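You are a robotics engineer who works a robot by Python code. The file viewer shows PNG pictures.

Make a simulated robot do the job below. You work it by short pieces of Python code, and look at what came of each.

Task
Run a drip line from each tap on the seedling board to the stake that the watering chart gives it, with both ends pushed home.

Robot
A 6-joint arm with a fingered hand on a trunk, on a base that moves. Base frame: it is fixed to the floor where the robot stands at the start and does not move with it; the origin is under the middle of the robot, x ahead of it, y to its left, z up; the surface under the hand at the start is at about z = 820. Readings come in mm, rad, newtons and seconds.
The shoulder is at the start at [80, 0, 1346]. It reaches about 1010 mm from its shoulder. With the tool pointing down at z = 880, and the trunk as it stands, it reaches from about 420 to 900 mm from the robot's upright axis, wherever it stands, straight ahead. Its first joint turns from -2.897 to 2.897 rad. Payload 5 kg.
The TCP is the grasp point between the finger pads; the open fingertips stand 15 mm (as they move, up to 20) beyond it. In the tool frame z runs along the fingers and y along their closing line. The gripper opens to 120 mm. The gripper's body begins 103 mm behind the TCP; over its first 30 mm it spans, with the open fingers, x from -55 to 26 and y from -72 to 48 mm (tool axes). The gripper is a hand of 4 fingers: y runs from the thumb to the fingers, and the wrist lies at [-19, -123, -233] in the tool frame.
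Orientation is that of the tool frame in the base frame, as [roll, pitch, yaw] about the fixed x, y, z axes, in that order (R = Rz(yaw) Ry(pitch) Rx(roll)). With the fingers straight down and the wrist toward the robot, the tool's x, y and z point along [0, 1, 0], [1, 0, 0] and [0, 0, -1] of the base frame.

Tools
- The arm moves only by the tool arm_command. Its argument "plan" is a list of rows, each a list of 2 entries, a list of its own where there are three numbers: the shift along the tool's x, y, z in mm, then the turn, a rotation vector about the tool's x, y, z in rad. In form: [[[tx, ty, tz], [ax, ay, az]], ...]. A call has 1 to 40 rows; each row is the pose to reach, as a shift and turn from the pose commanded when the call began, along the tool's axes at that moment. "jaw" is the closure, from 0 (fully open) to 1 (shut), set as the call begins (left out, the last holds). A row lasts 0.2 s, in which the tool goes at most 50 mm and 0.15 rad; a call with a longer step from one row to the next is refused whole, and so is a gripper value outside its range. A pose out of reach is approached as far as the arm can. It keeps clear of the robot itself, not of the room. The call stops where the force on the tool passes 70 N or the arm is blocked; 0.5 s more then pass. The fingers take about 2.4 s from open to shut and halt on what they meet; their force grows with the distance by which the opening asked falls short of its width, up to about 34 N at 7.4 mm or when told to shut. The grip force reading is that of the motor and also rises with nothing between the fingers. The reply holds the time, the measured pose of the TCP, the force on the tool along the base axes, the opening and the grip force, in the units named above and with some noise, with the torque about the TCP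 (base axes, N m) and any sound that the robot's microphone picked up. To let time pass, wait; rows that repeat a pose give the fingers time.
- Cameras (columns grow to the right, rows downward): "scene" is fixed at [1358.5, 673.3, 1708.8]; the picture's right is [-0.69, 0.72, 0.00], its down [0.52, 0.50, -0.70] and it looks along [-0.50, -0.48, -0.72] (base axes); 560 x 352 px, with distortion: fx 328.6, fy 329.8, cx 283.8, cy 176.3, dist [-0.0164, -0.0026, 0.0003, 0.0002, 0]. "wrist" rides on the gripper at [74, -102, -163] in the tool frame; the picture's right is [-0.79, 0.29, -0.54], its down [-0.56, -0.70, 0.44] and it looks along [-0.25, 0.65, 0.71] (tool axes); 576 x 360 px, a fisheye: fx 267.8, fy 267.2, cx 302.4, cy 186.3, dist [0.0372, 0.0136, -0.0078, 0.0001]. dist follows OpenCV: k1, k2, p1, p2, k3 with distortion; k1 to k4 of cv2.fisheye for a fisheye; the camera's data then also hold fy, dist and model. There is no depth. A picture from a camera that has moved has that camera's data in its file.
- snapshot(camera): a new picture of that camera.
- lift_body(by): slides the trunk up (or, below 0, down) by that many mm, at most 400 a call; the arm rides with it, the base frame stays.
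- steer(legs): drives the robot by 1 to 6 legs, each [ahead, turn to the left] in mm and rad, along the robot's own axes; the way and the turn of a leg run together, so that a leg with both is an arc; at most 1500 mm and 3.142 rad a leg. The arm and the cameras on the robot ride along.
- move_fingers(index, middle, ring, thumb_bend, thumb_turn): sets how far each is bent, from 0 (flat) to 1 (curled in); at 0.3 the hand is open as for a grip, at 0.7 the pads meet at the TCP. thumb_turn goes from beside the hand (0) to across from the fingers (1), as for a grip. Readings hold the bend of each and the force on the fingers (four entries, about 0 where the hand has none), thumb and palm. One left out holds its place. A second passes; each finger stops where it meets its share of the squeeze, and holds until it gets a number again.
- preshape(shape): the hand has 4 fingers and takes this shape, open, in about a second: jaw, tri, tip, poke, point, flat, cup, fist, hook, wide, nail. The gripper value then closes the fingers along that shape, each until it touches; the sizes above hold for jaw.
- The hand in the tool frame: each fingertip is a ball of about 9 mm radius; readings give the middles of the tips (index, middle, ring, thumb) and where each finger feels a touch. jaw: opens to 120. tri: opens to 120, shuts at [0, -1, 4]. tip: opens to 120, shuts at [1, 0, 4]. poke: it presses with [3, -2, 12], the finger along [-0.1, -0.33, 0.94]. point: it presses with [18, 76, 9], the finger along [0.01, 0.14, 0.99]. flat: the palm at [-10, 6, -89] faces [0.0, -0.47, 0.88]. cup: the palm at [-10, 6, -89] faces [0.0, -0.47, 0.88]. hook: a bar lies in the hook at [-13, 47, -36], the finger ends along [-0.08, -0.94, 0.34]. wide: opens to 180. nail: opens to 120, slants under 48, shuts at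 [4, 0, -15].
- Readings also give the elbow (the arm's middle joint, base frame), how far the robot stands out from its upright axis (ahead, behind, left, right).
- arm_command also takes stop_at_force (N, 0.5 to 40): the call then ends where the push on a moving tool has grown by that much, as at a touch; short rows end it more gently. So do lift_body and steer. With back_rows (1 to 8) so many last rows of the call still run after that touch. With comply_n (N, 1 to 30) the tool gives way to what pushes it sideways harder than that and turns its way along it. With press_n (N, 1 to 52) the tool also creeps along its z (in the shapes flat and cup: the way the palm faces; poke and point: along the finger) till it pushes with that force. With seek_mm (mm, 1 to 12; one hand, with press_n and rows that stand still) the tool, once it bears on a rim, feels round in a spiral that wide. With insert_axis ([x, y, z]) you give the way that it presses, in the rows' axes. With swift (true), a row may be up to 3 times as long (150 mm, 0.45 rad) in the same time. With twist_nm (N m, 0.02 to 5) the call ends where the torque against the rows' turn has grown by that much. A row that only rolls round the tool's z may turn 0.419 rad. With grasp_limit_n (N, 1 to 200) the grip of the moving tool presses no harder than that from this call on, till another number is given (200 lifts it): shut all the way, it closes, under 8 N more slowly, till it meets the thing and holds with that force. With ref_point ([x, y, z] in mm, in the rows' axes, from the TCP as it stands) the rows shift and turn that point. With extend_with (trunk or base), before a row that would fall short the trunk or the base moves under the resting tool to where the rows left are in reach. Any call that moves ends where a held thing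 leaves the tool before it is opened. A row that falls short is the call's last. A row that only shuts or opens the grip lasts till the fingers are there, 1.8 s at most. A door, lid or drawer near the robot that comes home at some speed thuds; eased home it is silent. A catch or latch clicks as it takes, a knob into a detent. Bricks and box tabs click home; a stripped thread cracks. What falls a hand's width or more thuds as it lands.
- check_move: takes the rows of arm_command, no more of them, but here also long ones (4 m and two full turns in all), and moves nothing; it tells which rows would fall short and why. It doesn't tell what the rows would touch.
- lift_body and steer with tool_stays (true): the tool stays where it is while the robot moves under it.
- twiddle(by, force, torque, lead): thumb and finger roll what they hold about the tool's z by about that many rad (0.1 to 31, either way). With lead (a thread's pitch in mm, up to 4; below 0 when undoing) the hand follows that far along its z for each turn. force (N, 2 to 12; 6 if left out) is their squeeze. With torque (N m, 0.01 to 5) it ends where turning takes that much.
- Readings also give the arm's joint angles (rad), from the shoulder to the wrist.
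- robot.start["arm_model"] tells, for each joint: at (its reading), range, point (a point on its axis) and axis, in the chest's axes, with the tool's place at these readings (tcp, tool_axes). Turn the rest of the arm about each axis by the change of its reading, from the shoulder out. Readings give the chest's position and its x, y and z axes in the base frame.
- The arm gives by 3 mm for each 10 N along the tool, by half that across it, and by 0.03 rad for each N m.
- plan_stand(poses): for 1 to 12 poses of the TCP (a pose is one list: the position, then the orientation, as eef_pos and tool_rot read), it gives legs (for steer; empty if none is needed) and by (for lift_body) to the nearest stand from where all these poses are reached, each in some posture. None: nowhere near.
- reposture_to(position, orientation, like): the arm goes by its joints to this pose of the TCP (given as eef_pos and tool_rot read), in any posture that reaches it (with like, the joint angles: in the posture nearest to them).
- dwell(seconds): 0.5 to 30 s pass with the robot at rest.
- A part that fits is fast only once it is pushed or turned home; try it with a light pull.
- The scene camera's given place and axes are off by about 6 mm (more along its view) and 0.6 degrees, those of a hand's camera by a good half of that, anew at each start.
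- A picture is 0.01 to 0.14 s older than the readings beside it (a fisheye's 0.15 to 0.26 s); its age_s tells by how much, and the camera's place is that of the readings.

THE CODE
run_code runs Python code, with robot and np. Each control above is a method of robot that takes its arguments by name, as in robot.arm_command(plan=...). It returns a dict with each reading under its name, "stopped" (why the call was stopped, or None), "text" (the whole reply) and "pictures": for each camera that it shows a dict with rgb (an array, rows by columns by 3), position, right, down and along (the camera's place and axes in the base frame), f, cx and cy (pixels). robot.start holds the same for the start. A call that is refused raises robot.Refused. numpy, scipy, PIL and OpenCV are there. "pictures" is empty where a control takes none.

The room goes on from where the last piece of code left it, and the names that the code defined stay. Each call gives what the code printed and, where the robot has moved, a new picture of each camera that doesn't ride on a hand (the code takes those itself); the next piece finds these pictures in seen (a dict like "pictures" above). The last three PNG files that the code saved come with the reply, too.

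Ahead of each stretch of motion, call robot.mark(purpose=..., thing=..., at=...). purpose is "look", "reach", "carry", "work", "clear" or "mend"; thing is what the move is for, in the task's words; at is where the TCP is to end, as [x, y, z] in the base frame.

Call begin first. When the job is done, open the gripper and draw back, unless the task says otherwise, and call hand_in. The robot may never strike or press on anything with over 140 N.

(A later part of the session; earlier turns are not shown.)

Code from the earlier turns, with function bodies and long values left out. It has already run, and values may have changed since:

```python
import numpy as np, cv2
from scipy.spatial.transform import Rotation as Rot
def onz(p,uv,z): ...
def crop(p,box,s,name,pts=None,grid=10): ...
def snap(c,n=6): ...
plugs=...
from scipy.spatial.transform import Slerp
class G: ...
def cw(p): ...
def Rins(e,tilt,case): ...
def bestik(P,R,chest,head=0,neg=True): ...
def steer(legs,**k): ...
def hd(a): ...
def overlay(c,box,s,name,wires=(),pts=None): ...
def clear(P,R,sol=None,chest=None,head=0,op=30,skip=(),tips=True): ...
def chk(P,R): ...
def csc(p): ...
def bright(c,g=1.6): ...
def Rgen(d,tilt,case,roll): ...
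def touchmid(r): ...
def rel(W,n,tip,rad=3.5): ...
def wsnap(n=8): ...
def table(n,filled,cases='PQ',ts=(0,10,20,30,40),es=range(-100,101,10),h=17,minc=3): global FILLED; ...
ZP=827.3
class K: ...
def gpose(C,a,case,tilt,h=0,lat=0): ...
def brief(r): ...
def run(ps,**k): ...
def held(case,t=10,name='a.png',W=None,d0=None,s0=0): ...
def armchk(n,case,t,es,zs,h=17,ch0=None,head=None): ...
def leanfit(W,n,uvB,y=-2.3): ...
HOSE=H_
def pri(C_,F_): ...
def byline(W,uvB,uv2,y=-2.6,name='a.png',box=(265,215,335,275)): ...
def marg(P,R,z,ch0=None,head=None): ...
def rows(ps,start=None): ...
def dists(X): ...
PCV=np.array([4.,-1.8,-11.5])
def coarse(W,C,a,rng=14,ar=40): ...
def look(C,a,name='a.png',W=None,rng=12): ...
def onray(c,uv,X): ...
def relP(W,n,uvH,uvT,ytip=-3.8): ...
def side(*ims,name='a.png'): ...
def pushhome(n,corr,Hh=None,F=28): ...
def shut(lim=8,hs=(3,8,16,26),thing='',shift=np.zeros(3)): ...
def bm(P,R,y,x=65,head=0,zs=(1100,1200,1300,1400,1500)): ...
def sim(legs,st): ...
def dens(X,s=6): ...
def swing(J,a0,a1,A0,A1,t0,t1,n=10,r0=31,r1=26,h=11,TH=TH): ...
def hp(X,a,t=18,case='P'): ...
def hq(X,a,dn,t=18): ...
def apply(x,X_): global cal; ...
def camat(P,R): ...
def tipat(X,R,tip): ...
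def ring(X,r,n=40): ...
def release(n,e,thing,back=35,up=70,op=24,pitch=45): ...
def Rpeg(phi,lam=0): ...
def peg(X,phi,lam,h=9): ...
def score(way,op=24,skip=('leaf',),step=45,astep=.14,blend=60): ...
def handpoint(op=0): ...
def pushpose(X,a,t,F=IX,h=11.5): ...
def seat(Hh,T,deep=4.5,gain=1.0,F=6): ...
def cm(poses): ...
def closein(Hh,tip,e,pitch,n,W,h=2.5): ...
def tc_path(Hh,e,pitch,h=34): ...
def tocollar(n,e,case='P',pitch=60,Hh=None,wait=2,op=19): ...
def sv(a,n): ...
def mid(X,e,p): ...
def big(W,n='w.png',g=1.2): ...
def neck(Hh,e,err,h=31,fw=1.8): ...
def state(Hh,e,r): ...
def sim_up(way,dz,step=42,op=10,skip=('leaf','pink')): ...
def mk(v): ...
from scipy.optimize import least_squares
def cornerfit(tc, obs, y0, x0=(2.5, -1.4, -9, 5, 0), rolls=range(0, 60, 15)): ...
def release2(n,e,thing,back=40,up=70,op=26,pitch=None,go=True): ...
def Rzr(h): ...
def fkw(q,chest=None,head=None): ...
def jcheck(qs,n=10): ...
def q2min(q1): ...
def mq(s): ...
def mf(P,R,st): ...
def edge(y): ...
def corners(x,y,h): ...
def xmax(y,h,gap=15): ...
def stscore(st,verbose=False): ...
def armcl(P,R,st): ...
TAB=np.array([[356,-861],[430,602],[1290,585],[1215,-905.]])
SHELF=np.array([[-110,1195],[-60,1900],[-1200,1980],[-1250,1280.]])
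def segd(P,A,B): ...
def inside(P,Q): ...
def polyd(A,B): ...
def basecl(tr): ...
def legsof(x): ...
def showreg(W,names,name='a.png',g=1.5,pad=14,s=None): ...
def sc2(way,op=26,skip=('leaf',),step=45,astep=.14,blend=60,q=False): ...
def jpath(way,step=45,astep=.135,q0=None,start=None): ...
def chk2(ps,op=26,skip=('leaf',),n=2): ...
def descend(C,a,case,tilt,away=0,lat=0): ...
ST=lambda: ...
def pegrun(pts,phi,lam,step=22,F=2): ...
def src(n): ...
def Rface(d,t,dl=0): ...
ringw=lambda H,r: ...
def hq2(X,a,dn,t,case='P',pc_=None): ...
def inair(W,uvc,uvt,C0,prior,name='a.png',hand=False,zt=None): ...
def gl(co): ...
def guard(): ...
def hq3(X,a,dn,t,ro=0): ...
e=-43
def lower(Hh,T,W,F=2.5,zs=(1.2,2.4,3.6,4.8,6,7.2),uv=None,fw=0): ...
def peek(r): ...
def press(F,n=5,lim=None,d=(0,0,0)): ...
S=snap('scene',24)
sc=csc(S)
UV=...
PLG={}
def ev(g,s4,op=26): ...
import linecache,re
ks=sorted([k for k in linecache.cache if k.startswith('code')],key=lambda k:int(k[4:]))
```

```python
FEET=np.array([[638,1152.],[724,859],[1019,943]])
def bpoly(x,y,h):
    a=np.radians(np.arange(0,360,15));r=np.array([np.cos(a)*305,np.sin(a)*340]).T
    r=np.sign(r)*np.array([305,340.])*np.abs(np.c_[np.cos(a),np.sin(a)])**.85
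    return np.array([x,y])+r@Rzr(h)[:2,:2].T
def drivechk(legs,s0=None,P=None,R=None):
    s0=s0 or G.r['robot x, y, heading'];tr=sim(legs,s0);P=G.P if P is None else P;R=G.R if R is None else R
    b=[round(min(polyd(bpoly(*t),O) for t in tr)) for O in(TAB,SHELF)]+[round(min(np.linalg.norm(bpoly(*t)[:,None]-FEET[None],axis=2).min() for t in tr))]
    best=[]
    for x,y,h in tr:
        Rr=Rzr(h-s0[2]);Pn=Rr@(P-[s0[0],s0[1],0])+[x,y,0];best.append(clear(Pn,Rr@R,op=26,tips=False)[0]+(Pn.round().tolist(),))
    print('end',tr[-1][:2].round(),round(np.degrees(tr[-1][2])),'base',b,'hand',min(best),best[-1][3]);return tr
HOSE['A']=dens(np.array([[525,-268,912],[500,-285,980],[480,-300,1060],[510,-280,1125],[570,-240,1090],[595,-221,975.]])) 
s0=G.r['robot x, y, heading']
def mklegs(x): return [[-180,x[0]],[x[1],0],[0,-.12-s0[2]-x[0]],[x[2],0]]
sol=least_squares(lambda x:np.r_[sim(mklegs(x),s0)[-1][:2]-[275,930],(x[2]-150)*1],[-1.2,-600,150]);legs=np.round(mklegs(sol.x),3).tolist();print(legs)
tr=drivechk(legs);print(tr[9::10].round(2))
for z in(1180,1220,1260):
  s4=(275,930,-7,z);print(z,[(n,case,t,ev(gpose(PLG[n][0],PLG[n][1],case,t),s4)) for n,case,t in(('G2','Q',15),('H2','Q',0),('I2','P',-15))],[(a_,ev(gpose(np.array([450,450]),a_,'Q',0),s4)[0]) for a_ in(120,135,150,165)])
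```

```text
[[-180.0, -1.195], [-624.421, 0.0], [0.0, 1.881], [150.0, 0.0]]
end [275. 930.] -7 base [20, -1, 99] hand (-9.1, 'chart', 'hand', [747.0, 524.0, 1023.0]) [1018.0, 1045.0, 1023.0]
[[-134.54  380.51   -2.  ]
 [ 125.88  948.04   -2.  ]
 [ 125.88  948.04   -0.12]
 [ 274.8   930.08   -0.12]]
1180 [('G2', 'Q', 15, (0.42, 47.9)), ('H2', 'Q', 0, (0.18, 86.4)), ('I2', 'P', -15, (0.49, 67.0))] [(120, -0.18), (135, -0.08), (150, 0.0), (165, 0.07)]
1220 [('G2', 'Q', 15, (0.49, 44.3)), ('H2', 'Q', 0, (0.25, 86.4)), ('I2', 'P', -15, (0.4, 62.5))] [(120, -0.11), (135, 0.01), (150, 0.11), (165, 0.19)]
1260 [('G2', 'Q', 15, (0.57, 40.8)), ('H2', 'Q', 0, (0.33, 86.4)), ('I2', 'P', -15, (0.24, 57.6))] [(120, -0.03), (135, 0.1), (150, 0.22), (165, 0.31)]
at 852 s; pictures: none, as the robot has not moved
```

```python
def mklegs(x): return [[-180,x[0]],[x[1],0],[0,.2-s0[2]-x[0]],[x[2],0]]
sol=least_squares(lambda x:np.r_[sim(mklegs(x),s0)[-1][:2]-[272,930],(x[2]-125)*1],[-1.2,-600,150]);legs=np.round(mklegs(sol.x),3).tolist();print(legs)
ret=(np.array([385,-75,1045.]),Rins(-40,15,'P'));print(round(mf(*ret,ST()),2))
tr=drivechk(legs,P=ret[0],R=ret[1]);print(tr[9::10].round(2))
for z in(1200,1240,1280):
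  s4=(272,930,11.5,z);print(z,[(n,case,t,ev(gpose(PLG[n][0],PLG[n][1],case,t),s4)) for n,case,t in(('G2','Q',15),('H2','Q',0),('I2','P',-15),('I2','P',-25))],[(a_,ev(gpose(np.array([450,450]),a_,'Q',0),s4)[0]) for a_ in(120,135,150,165)])
ps=jpath([ret]);ps=chk2(ps)
```

```text
[[-180.0, -1.253], [-594.454, 0.0], [0.0, 2.259], [125.0, 0.0]]
0.08
end [272. 930.] 11 base [22, 44, 113] hand (111.6, 'chart', 'hand', [601.0, 559.0, 1045.0]) [778.0, 1191.0, 1045.0]
[[-129.54  380.25   -2.06]
 [ 149.29  905.26   -2.06]
 [ 149.29  905.26    0.2 ]
 [ 271.79  930.1     0.2 ]]
1200 [('G2', 'Q', 15, (0.52, 46.6)), ('H2', 'Q', 0, (0.27, 86.4)), ('I2', 'P', -15, (0.19, 63.3)), ('I2', 'P', -25, (0.51, 93.6))] [(120, -0.12), (135, -0.01), (150, 0.09), (165, 0.16)]
1240 [('G2', 'Q', 15, (0.57, 43.3)), ('H2', 'Q', 0, (0.35, 86.4)), ('I2', 'P', -15, (-1, -99)), ('I2', 'P', -25, (0.4, 89.2))] [(120, -0.04), (135, 0.08), (150, 0.19), (165, 0.27)]
1280 [('G2', 'Q', 15, (0.46, 39.6)), ('H2', 'Q', 0, (0.43, 86.4)), ('I2', 'P', -15, (-1, -99)), ('I2', 'P', -25, (0.21, 84.9))] [(120, 0.04), (135, 0.17), (150, 0.29), (165, 0.39)]
rows 7 marg 0.08 maxdq 0.09 [(86.8, 'yellow', 'hand', 0), (91.4, 'h_A', 'hand', 0)] ok
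at 852 s; pictures: scene
```

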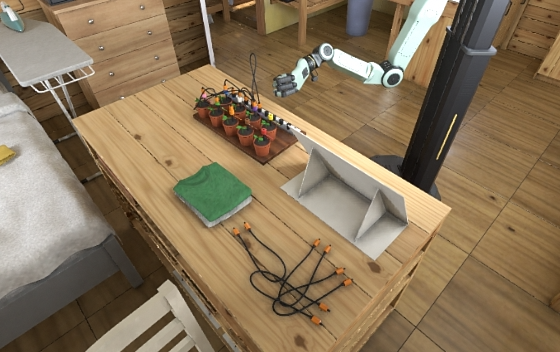

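```python
robot.mark(purpose='reach',thing="drip lines behind the watering chart",at=[919,496,828])
run(ps);r=steer(legs[:3]);W=wsnap(6);big(W,'w.png',1.1)
```

```text
t 854.2 P [387.0, -74.9, 1044.1] F [-0.3, -0.4, 0.4] w 27.0 ff 0.0 0.0 [] 
t 867.8 P [666.7, 1172.8, 1043.1] F [-0.4, 0.3, -0.8] w 27.0 ff 0.0 0.0 [] 
[151.1, 912.0, 0.184] [551.0, 296.0, 338.0, 338.0] [155.2, 916.0, 1372.9]
at 868 s; pictures: scene, w.png
```

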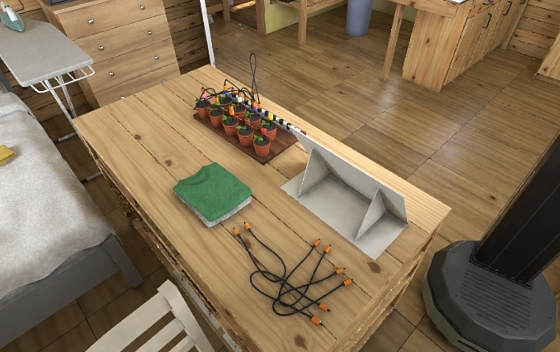

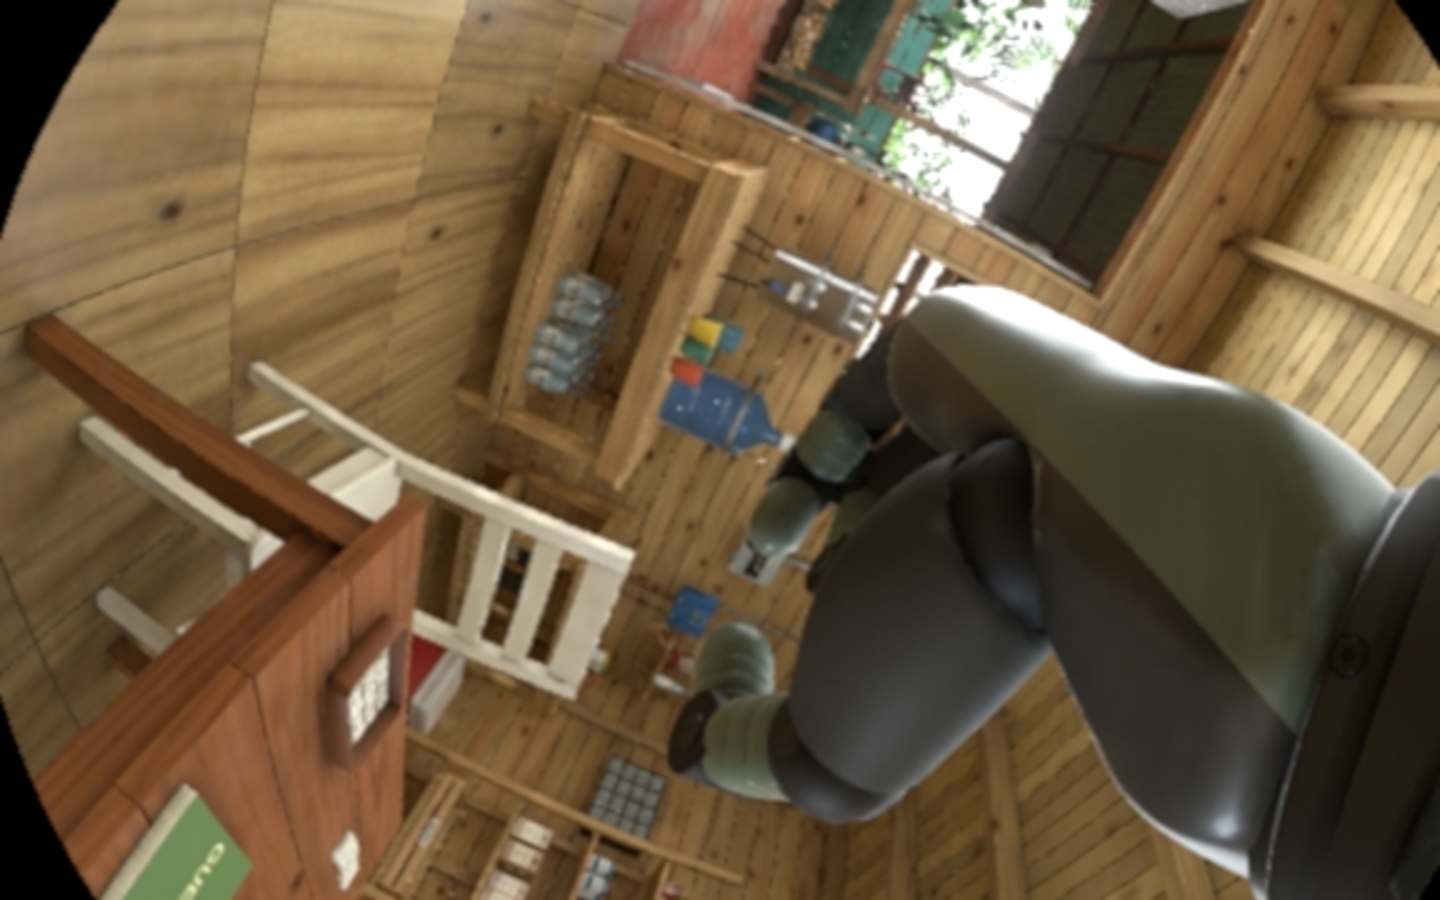

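```python
S=snap('scene',12);sc=csc(S)
s0=G.r['robot x, y, heading']
def wpoly(Pl,z): return np.array([[np.r_[a,z],np.r_[b,z]] for a,b in zip(Pl,np.roll(Pl,1,0))])
overlay(csc(bright(S,1.5)),(370,190,560,352),7,'s.png',[wpoly(bpoly(*s0),100),wpoly(TAB,0),wpoly(TAB,820)])
for lg in([[125,0]],[[135,-.25]],[[150,-.15]],[[165,0]]):
    tr=drivechk(lg);t=tr[-1];s4=(t[0],t[1],np.degrees(t[2]),1220);print(lg,[(n,ev(gpose(PLG[n][0],PLG[n][1],case,t_),s4)) for n,case,t_ in(('G2','Q',15),('H2','Q',0),('I2','P',-15),('I2','P',-5))])
```

```text
end [274. 935.] 11 base [25, 50, 109] hand (430.0, 'table', 'cam', [680.0, 1175.0, 1044.0]) [791.0, 1196.0, 1044.0]
[[125, 0]] [('G2', (0.57, 45.6)), ('H2', (0.31, 86.4)), ('I2', (-0.0, 62.0)), ('I2', (-1, -99))]
end [286. 920.] -4 base [5, 52, 94] hand (357.2, 'table', 'cam', [851.0, 1045.0, 1044.0]) [851.0, 1045.0, 1044.0]
[[135, -0.25]] [('G2', (0.46, 46.2)), ('H2', (0.23, 86.4)), ('I2', (0.53, 65.6)), ('I2', (0.17, 36.8))]
end [300. 928.] 2 base [9, 52, 79] hand (398.4, 'table', 'cam', [850.0, 1109.0, 1044.0]) [850.0, 1109.0, 1044.0]
[[150, -0.15]] [('G2', (0.48, 50.3)), ('H2', (0.23, 86.4)), ('I2', (0.55, 71.3)), ('I2', (0.21, 42.3))]
end [313. 942.] 11 base [21, 53, 73] hand (430.8, 'table', 'cam', [684.0, 1176.0, 1044.0]) [830.0, 1203.0, 1044.0]
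[[165, 0]] [('G2', (0.52, 54.3)), ('H2', (0.26, 86.4)), ('I2', (0.49, 76.4)), ('I2', (-1, -99))]
at 868 s; pictures: s.png
```

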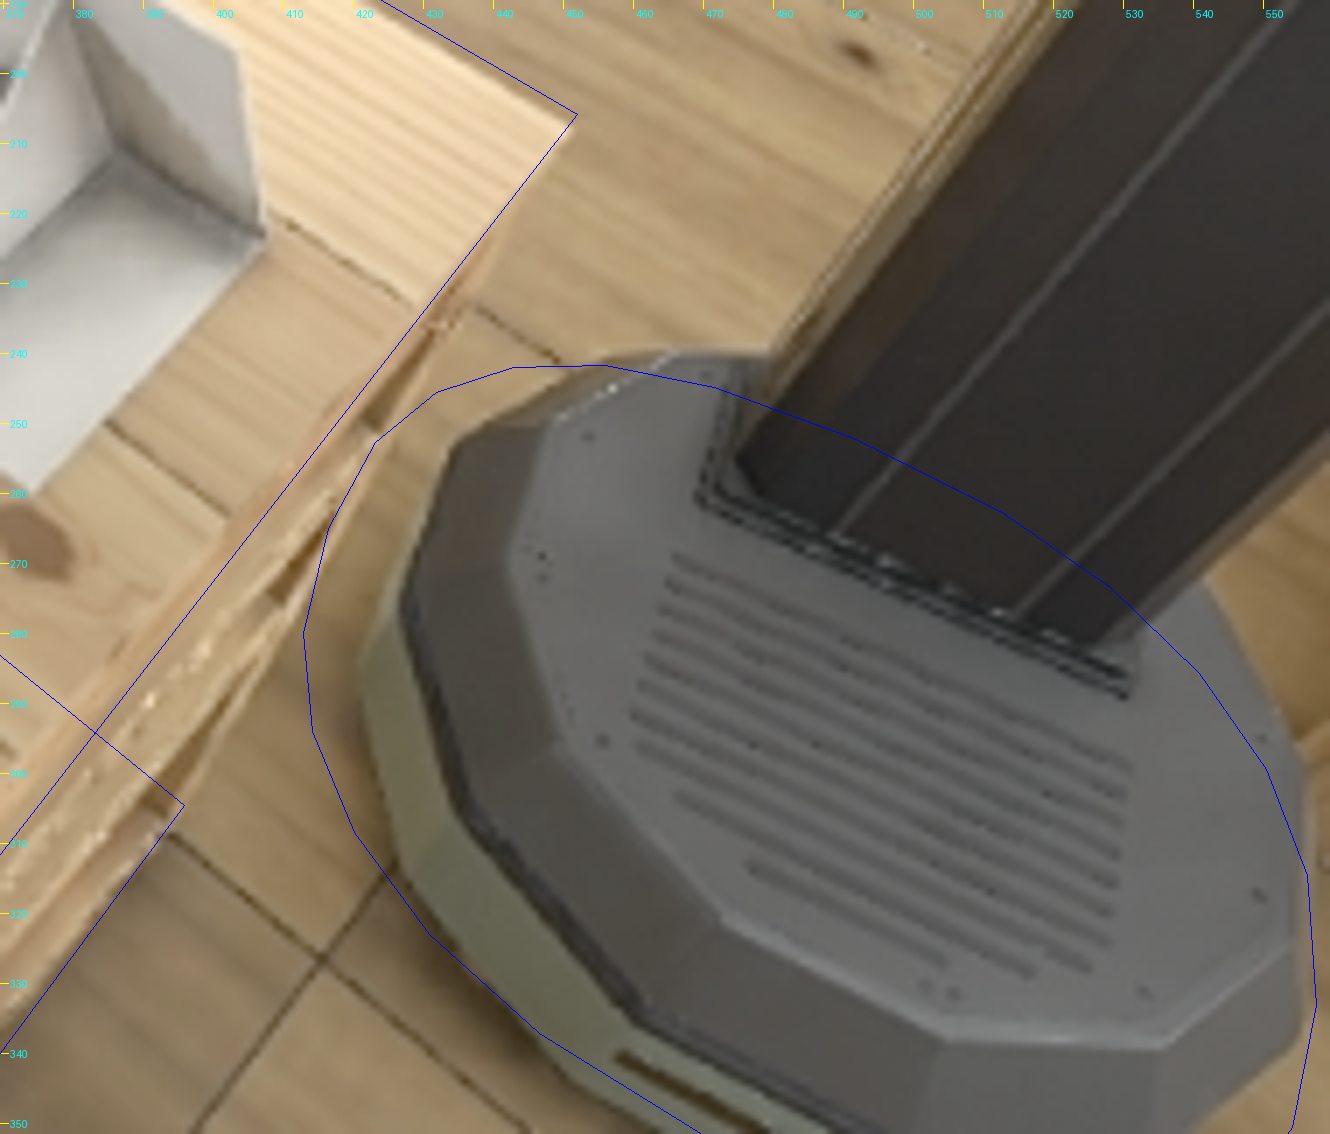

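```python
drivechk([[160,-.12]]);r=steer([[160,-.12]])
C,a=PLG['H2']
hov=gpose(np.array([925,490]),172,'Q',5,170)
print(ev(hov,ST()),G.q)
sl=Slerp([0,1],Rot.from_matrix([G.cR,hov[1]]));print(Rot.from_matrix(G.cR.T@hov[1]).magnitude())
ps=jpath([hov],astep=.145);ps=chk2(ps,26,n=3);print(np.array([p[0] for p in ps]).round().tolist())
```

```text
end [310. 932.] 4 base [7, 53, 72] hand (412.0, 'table', 'cam', [854.0, 1129.0, 1044.0]) [854.0, 1129.0, 1044.0]
t 869.4 P [849.9, 1132.3, 1045.0] F [-0.7, -0.4, 0.1] w 27.0 ff 0.0 0.0 [] 
[310.7, 936.5, 0.067] [549.0, 296.0, 338.0, 338.0] [312.4, 934.1, 1372.8]
(0.25, 113.8) [-0.06 -0.19  0.    2.35  0.83 -1.05 -2.09]
2.878741457530663
rows 27 marg 0.10 maxdq 0.12 [(99.0, 'table', 'hand', 0), (113.8, 'chart', 'hand', 26), (379.8, 'shirt', 'hand', 26)] ok
[[866.0, 1128.0, 1059.0], [897.0, 1114.0, 1085.0], [926.0, 1094.0, 1111.0], [953.0, 1068.0, 1135.0], [976.0, 1038.0, 1157.0], [997.0, 1005.0, 1176.0], [1015.0, 967.0, 1191.0], [1031.0, 928.0, 1203.0], [1043.0, 886.0, 1211.0], [1053.0, 844.0, 1215.0], [1060.0, 800.0, 1215.0], [1064.0, 756.0, 1212.0], [1065.0, 713.0, 1204.0], [1064.0, 671.0, 1193.0], [1060.0, 632.0, 1178.0], [1054.0, 597.0, 1161.0], [1045.0, 565.0, 1142.0], [1035.0, 538.0, 1121.0], [1023.0, 515.0, 1099.0], [1010.0, 497.0, 1077.0], [996.0, 484.0, 1056.0], [981.0, 477.0, 1036.0], [966.0, 473.0, 1019.0], [950.0, 475.0, 1004.0], [935.0, 480.0, 993.0], [924.0, 486.0, 988.0], [920.0, 489.0, 986.0]]
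at 869 s; pictures: scene
```

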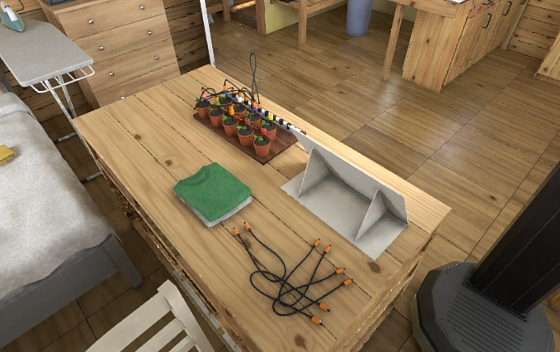

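```python
ps=jpath([(np.array([905,790,1075.]),sl(.5).as_matrix()),hov],astep=.145);ps=chk2(ps,26,n=3);print(np.array([p[0] for p in ps])[::3].round().tolist());assert ps
run(ps);W=wsnap(16);K.W=W;big(W,'w.png',1.1)
```

```text
rows 53 marg -0.62 maxdq 0.20 [(94.5, 'chart', 'hand', 47), (99.0, 'table', 'hand', 0), (379.8, 'shirt', 'hand', 52)] row 23, 24, 25, 26, 27, 28, 29, 30, 31, 32, 33, 34, 35, 36, 37, 38, 39
Traceback (most recent call last):
  File "code524", line 1, in <module>
    ps=jpath([(np.array([905,790,1075.]),sl(.5).as_matrix()),hov],astep=.145);ps=chk2(ps,26,n=3);print(np.array([p[0] for p in ps])[::3].round().tolist());assert ps
                                                                                                                               ^^
TypeError: 'NoneType' object is not iterable
at 869 s; pictures: scene
```

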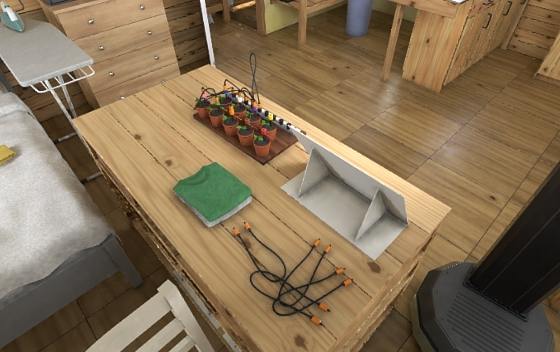

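```python
def straighten(ps,k=.6):
    P0=G.cP;P1=ps[-1][0];X=np.array([P0]+[p[0] for p in ps]);s=np.r_[0,np.cumsum(np.linalg.norm(np.diff(X,axis=0),axis=1))];s/=s[-1]
    return [(p[0]*(1-k)+k*(P0+(P1-P0)*u),p[1]) for p,u in zip(ps,s[1:])]
ps=straighten(jpath([hov],astep=.145),.65);print(np.array([p[0] for p in ps])[::3].round().tolist());ps=chk2(ps,26,n=3);assert ps
run(ps);W=wsnap(16);K.W=W;big(W,'w.png',1.1)
```

```text
[[857.0, 1121.0, 1049.0], [893.0, 1043.0, 1070.0], [921.0, 949.0, 1085.0], [941.0, 848.0, 1088.0], [952.0, 744.0, 1079.0], [953.0, 648.0, 1059.0], [948.0, 572.0, 1032.0], [937.0, 521.0, 1007.0], [924.0, 494.0, 989.0]]
rows 27 marg -0.22 maxdq 6.06 [(99.0, 'table', 'hand', 0), (113.8, 'chart', 'hand', 26), (379.8, 'shirt', 'hand', 26)] row 8, 9, 10, 11, 12, 13, 14, 15, 16, 17, 18, 19, 20, 21, 22, 23, 24 (
Traceback (most recent call last):
  File "code525", line 4, in <module>
    ps=straighten(jpath([hov],astep=.145),.65);print(np.array([p[0] for p in ps])[::3].round().tolist());ps=chk2(ps,26,n=3);assert ps
                                                                                                                                   ^^
AssertionError
at 869 s; pictures: scene
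```

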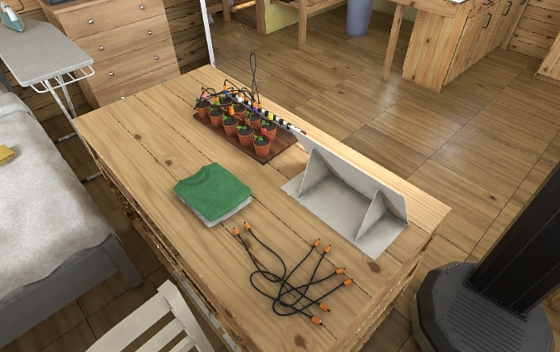

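```python
p0_=jpath([hov],astep=.145)
ps=chk2(straighten(p0_,.25),26,n=3) or chk2(p0_,26,n=3);assert ps
run(ps);W=wsnap(16);K.W=W;big(W,'w.png',1.1)
```

```text
rows 27 marg -0.04 maxdq 2.38 [(99.0, 'table', 'hand', 0), (113.8, 'chart', 'hand', 26), (379.8, 'shirt', 'hand', 26)] row 10, 11, 12, 13, 14, 15, 16 (row 10: joint 6 at its end (1 is at th
rows 27 marg 0.10 maxdq 0.12 [(99.0, 'table', 'hand', 0), (113.8, 'chart', 'hand', 26), (379.8, 'shirt', 'hand', 26)] ok
t 875.2 P [921.0, 488.3, 984.8] F [0.2, 0.1, -0.9] w 27.0 ff 0.0 0.1 []
at 875 s; pictures: scene, w.png
```

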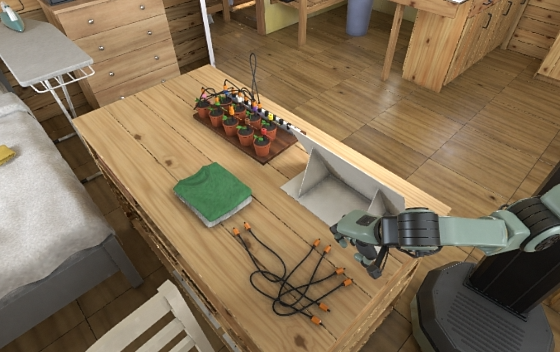

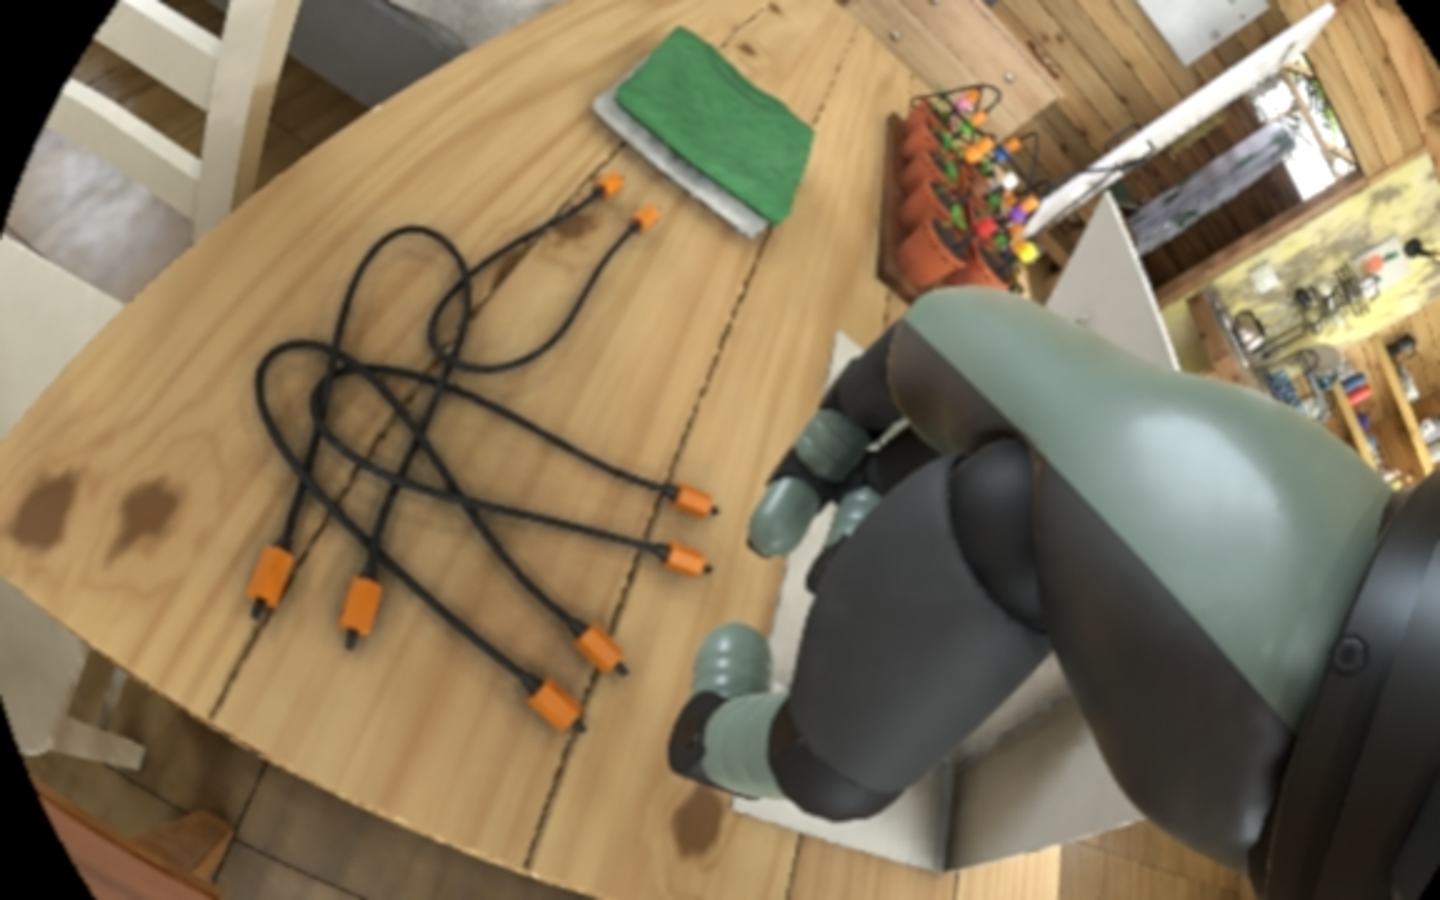

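```python
W=wsnap(40);K.W=W;Wp=W
def zoom(W,box,s,name,gam=.55,g=1.):
    im=np.clip(W['rgb'].astype(float)*g/255,0,1)**gam*255;q=dict(W);q['rgb']=im;crop(q,box,s,name)
zoom(W,(95,85,215,235),9,'a.png')
c=cw(W)
for n,uv in dict(H2=(222.3,282),H1=(240,259.5),G2=(274,224),G1=(277.6,200),I2=(108.4,230.5),I1=(144.8,242.3),F1=(244,74),F2=(259,87)).items(): print(n,onz(c,uv,ZP).round(1),PLG[n][0].round())
```

```text
H2 [914.9 497.5 827.3] [919. 496. 828.]
H1 [901.4 461.  827.3] [905. 459. 828.]
G2 [867.7 389.8 827.3] [871. 387. 828.]
G1 [872.5 349.  827.3] [875. 347. 828.]
I2 [1059.9  500.9  827.3] [1064.  497.  828.]
I1 [1017.4  493.2  827.3] [1022.  491.  828.]
F1 [1017.   131.9  827.3] [1020.  128.  828.]
F2 [978.4 139.3 827.3] [981. 138. 828.]
at 875 s; pictures: a.png
```

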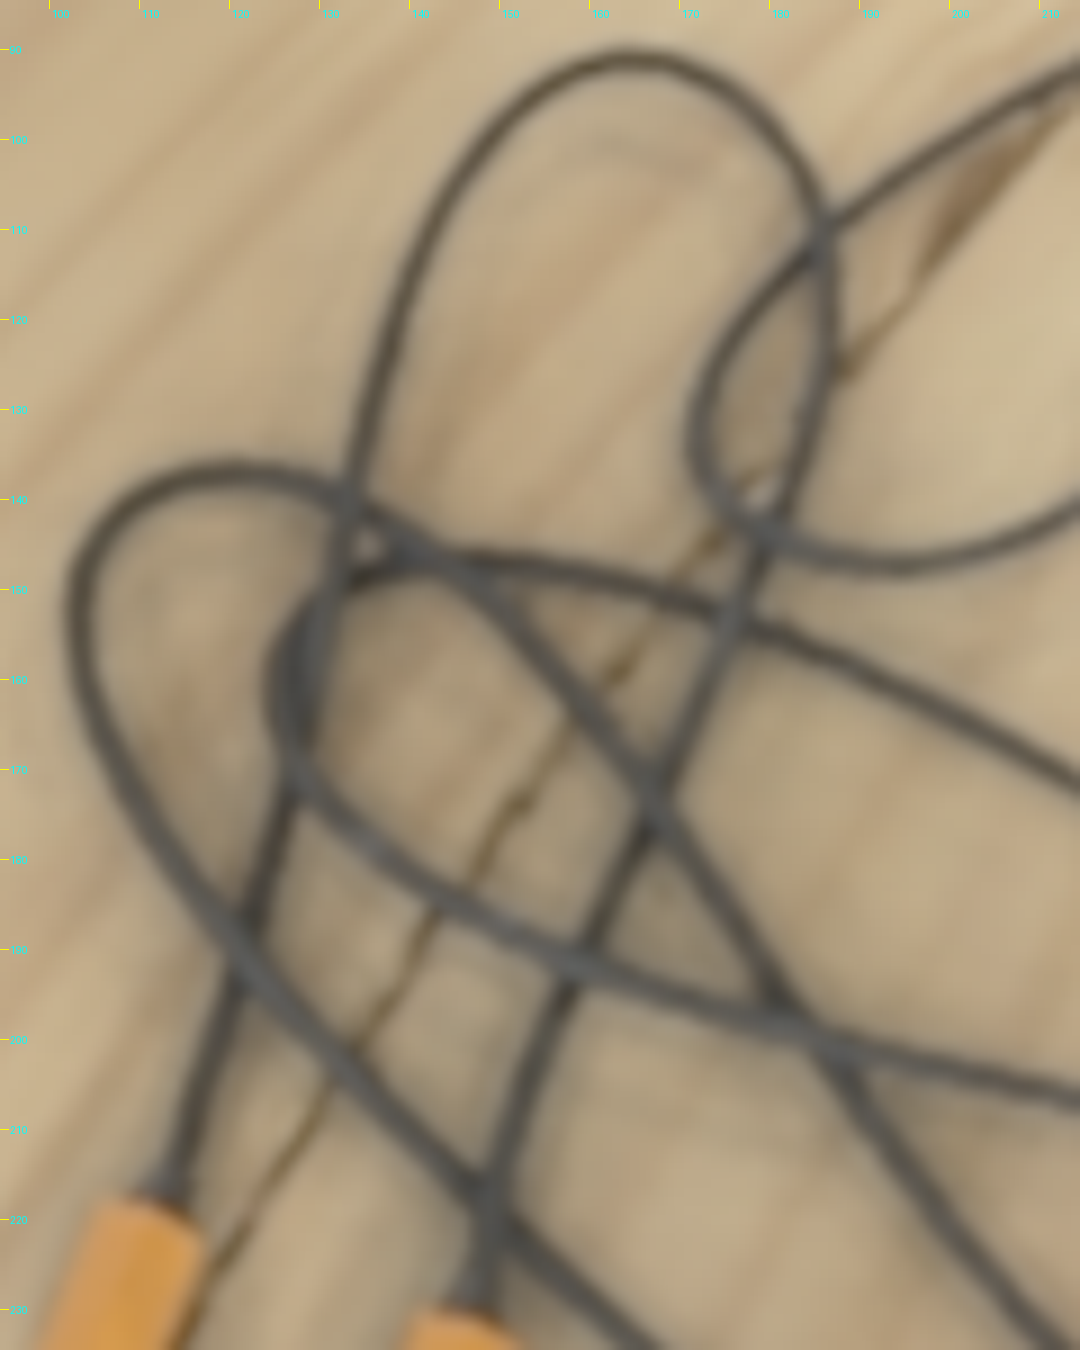

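```python
def dark(W,box,s,name,lo=12,hi=55):
    g=np.array(W['rgb'],float).mean(2);im=np.clip((g-lo)/(hi-lo),0,1)*255;q=dict(W);q['rgb']=np.repeat(im[...,None],3,2);crop(q,box,s,name)
g=np.array(W['rgb'],float).mean(2);print(np.percentile(g[85:235,95:215],[.5,2,5,10,20]))
dark(W,(95,95,215,232),10,'a.png',15,50)
S=snap('scene',60);g=np.array(S['rgb'],float).mean(2);print(np.percentile(g[260:320,245:325],[.5,2,5,10,20]));dark(S,(245,258,325,320),15,'s.png',10,70)
```

```text
[25.26 30.78 35.57 41.99 60.96]
[19.57 23.97 29.47 37.71 64.36]
at 875 s; pictures: a.png, s.png
```

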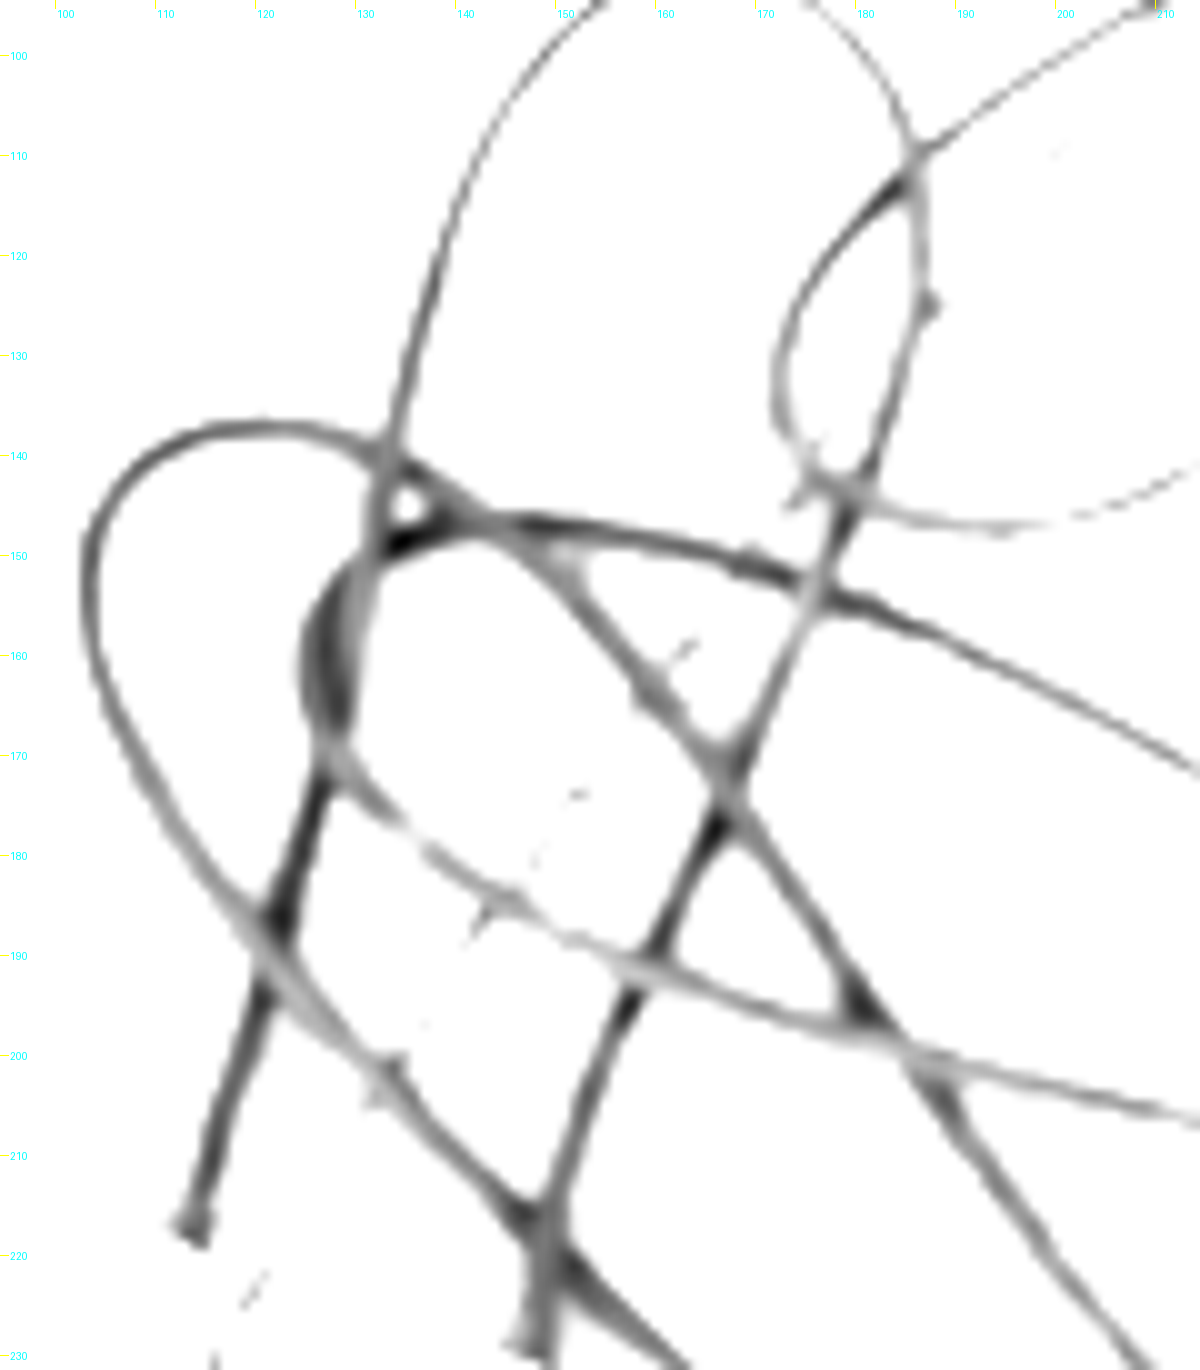

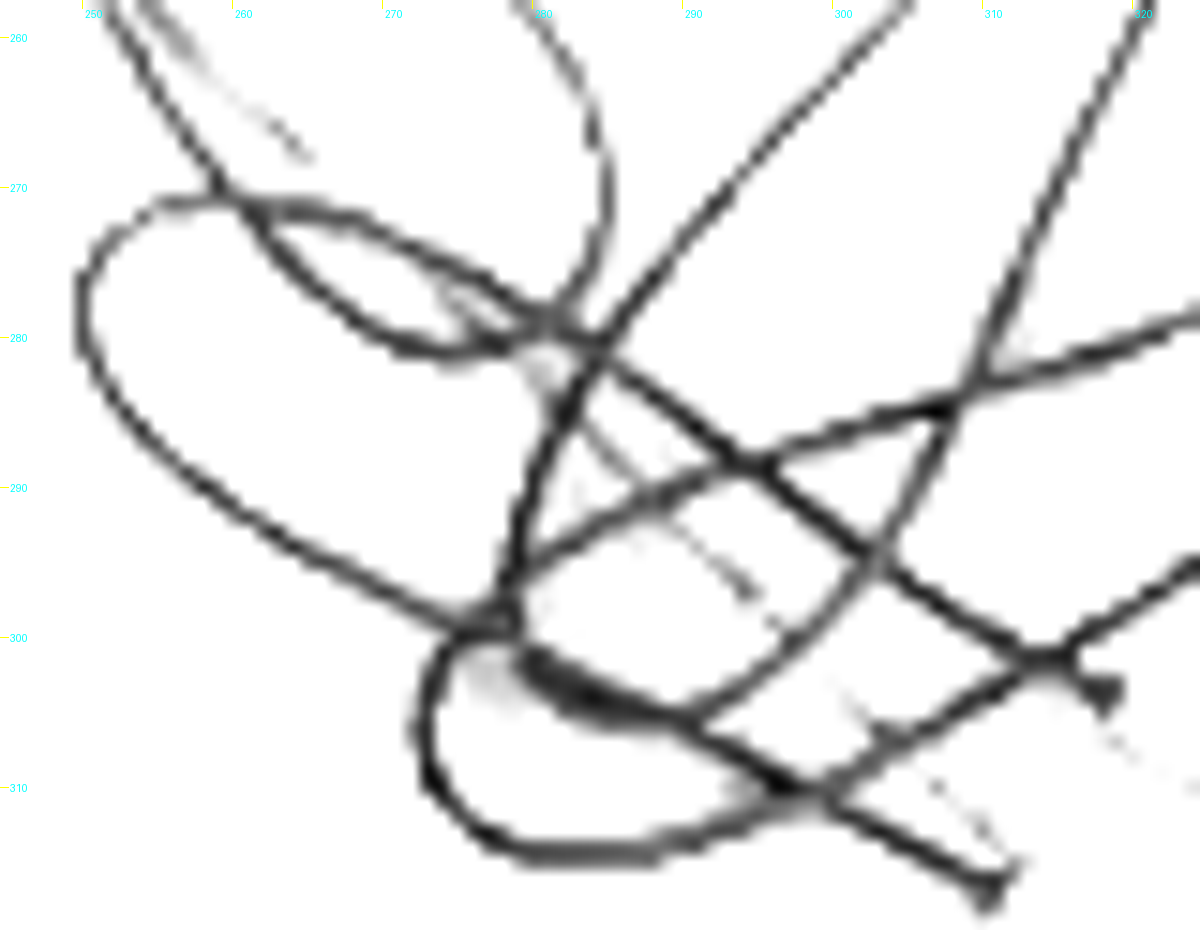

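```python
st=ST();print(st)
def hq4(X,a,dn,t,case='Q',ro=0):
    d=np.cos(np.radians(dn))*hd(a)+[0,0,-np.sin(np.radians(dn))];R=Rgen(d,t,case,ro);return (np.array(X,float)-R@PCV,R)
for z in(1230,1300,1373,1450):
    s4=(st[0],st[1],st[2],z);print('z',z,'G2',[(t,ev(hq4((868,390,827),189,0,t),s4)) for t in(0,10,20)])
    print('   lay',[(y,[ev(hq4((edge(y)+35,y,827),a_,0,0),s4)[0] for a_ in(130,145,160)]) for y in(540,440,340,240)])
    print('   up',[(X,[(a_,dn,ev(hq4(X,a_,dn,10),s4)[0]) for a_,dn in((200,-20),(235,-45),(260,-70))]) for X in((960,410,980),(1040,430,1100),(1060,470,1220))])
```

```text
(np.float64(313.8), np.float64(935.4), np.float64(3.77291188977704), np.float64(1372.9))
z 1230 G2 [(0, (0.54, 17.5)), (10, (0.5, 41.9)), (20, (0.48, 64.3))]
   lay [(540, [-0.06, 0.06, 0.15]), (440, [0.05, 0.16, 0.24]), (340, [0.19, 0.28, 0.36]), (240, [0.36, 0.45, 0.44])]
   up [((960, 410, 980), [(200, -20, 0.42), (235, -45, 0.69), (260, -70, 0.84)]), ((1040, 430, 1100), [(200, -20, -1), (235, -45, 0.61), (260, -70, 1.03)]), ((1060, 470, 1220), [(200, -20, -1), (235, -45, 0.47), (260, -70, 0.86)])]
z 1300 G2 [(0, (0.7, 13.5)), (10, (0.65, 35.9)), (20, (0.63, 57.1))]
   lay [(540, [0.11, 0.26, 0.28]), (440, [0.21, 0.34, 0.44]), (340, [0.33, 0.44, 0.47]), (240, [0.51, 0.49, 0.44])]
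   up [((960, 410, 980), [(200, -20, 0.42), (235, -45, 0.79), (260, -70, 0.79)]), ((1040, 430, 1100), [(200, -20, -1), (235, -45, 0.59), (260, -70, 1.04)]), ((1060, 470, 1220), [(200, -20, -1), (235, -45, 0.56), (260, -70, 0.93)])]
z 1373 G2 [(0, (0.75, 9.3)), (10, (0.59, 29.3)), (20, (0.32, 49.9))]
   lay [(540, [0.29, 0.32, 0.25]), (440, [0.38, 0.52, 0.47]), (340, [0.5, 0.53, 0.47]), (240, [0.53, 0.49, 0.44])]
   up [((960, 410, 980), [(200, -20, 0.19), (235, -45, 0.74), (260, -70, 0.76)]), ((1040, 430, 1100), [(200, -20, -1), (235, -45, 0.51), (260, -70, 0.93)]), ((1060, 470, 1220), [(200, -20, -1), (235, -45, 0.59), (260, -70, 1.02)])]
z 1450 G2 [(0, (0.4, 3.3)), (10, (-1, -99)), (20, (-1, -99))]
   lay [(540, [0.36, 0.29, 0.23]), (440, [0.56, 0.5, 0.44]), (340, [0.58, 0.53, 0.47]), (240, [0.34, 0.49, 0.44])]
   up [((960, 410, 980), [(200, -20, -1), (235, -45, 0.48), (260, -70, 0.7)]), ((1040, 430, 1100), [(200, -20, -1), (235, -45, 0.3), (260, -70, 0.76)]), ((1060, 470, 1220), [(200, -20, -1), (235, -45, 0.55), (260, -70, 0.99)])]
at 875 s; pictures: none, as the robot has not moved
```

```python
C=np.array([867.7,389.8,ZP]);a=189
hov=gpose(C,a,'Q',10,28,lat=-10)
robot.mark(purpose='reach',thing="plug of a drip line behind the chart",at=gpose(C,a,'Q',10)[0].round().tolist())
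ps=jpath([(hov[0]+[12,14,50],hov[1]),hov]);ps=chk2(ps,26,n=3);assert ps
run(ps);W=wsnap(16);K.W=W;big(W,'w.png',1.1);C,a=look(C,a,W=W,rng=8);a%=360
```

```text
rows 7 marg 0.25 maxdq 0.10 [(31.3, 'chart', 'arm', 6), (46.2, 'table', 'hand', 6), (249.8, 'shirt', 'hand', 6)] ok
t 877.1 P [860.9, 396.3, 842.3] F [-0.1, -0.2, 0.4] w 27.0 ff 0.0 0.1 [] 
cost 0.027 [868.44 390.16 827.32] heading -174.1 slope 0.02
at 877 s; pictures: scene, w.png, a.png
```

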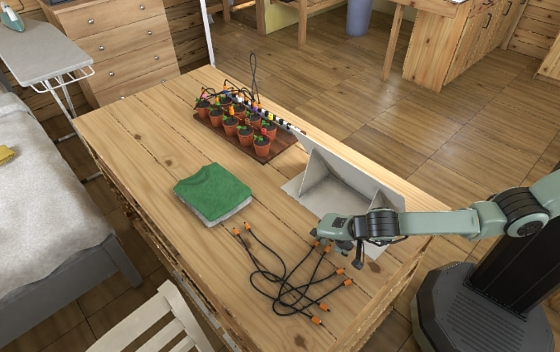

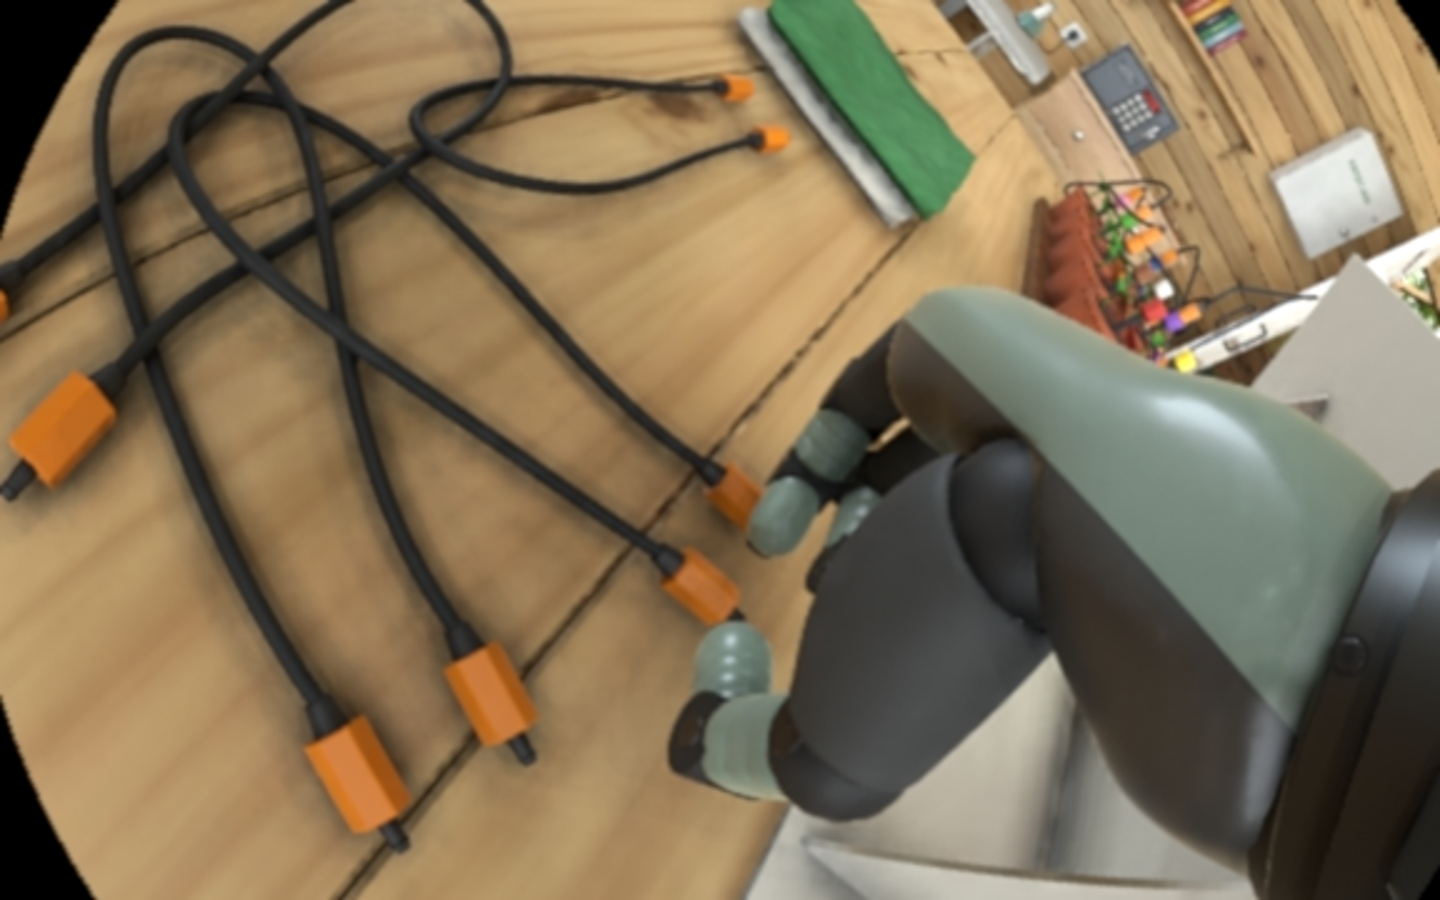

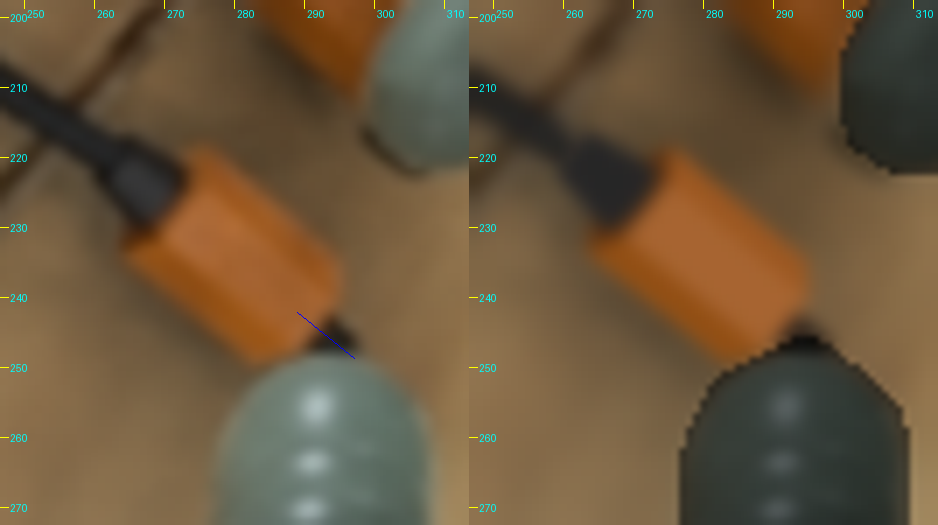

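```python
print(ev(gpose(C,a,'Q',10,-4,-18),ST()))
dz=descend(C,a,'Q',10,away=-1)
```

```text
(0.64, 44.8)
t 879.8 P [861.9, 405.3, 817.3] F [0.9, 0.4, 1.8] w 26.4 ff 1.4 0.0 ['touch: [[8.8, 17.0, -5.8], -, -, -]'] stopped in row 10: the force on the tool changed by as much as was ask
touch [array([873.3, 389.4, 821.5]), None, None, None] dz 0.6
at 880 s; pictures: scene, w.png
```

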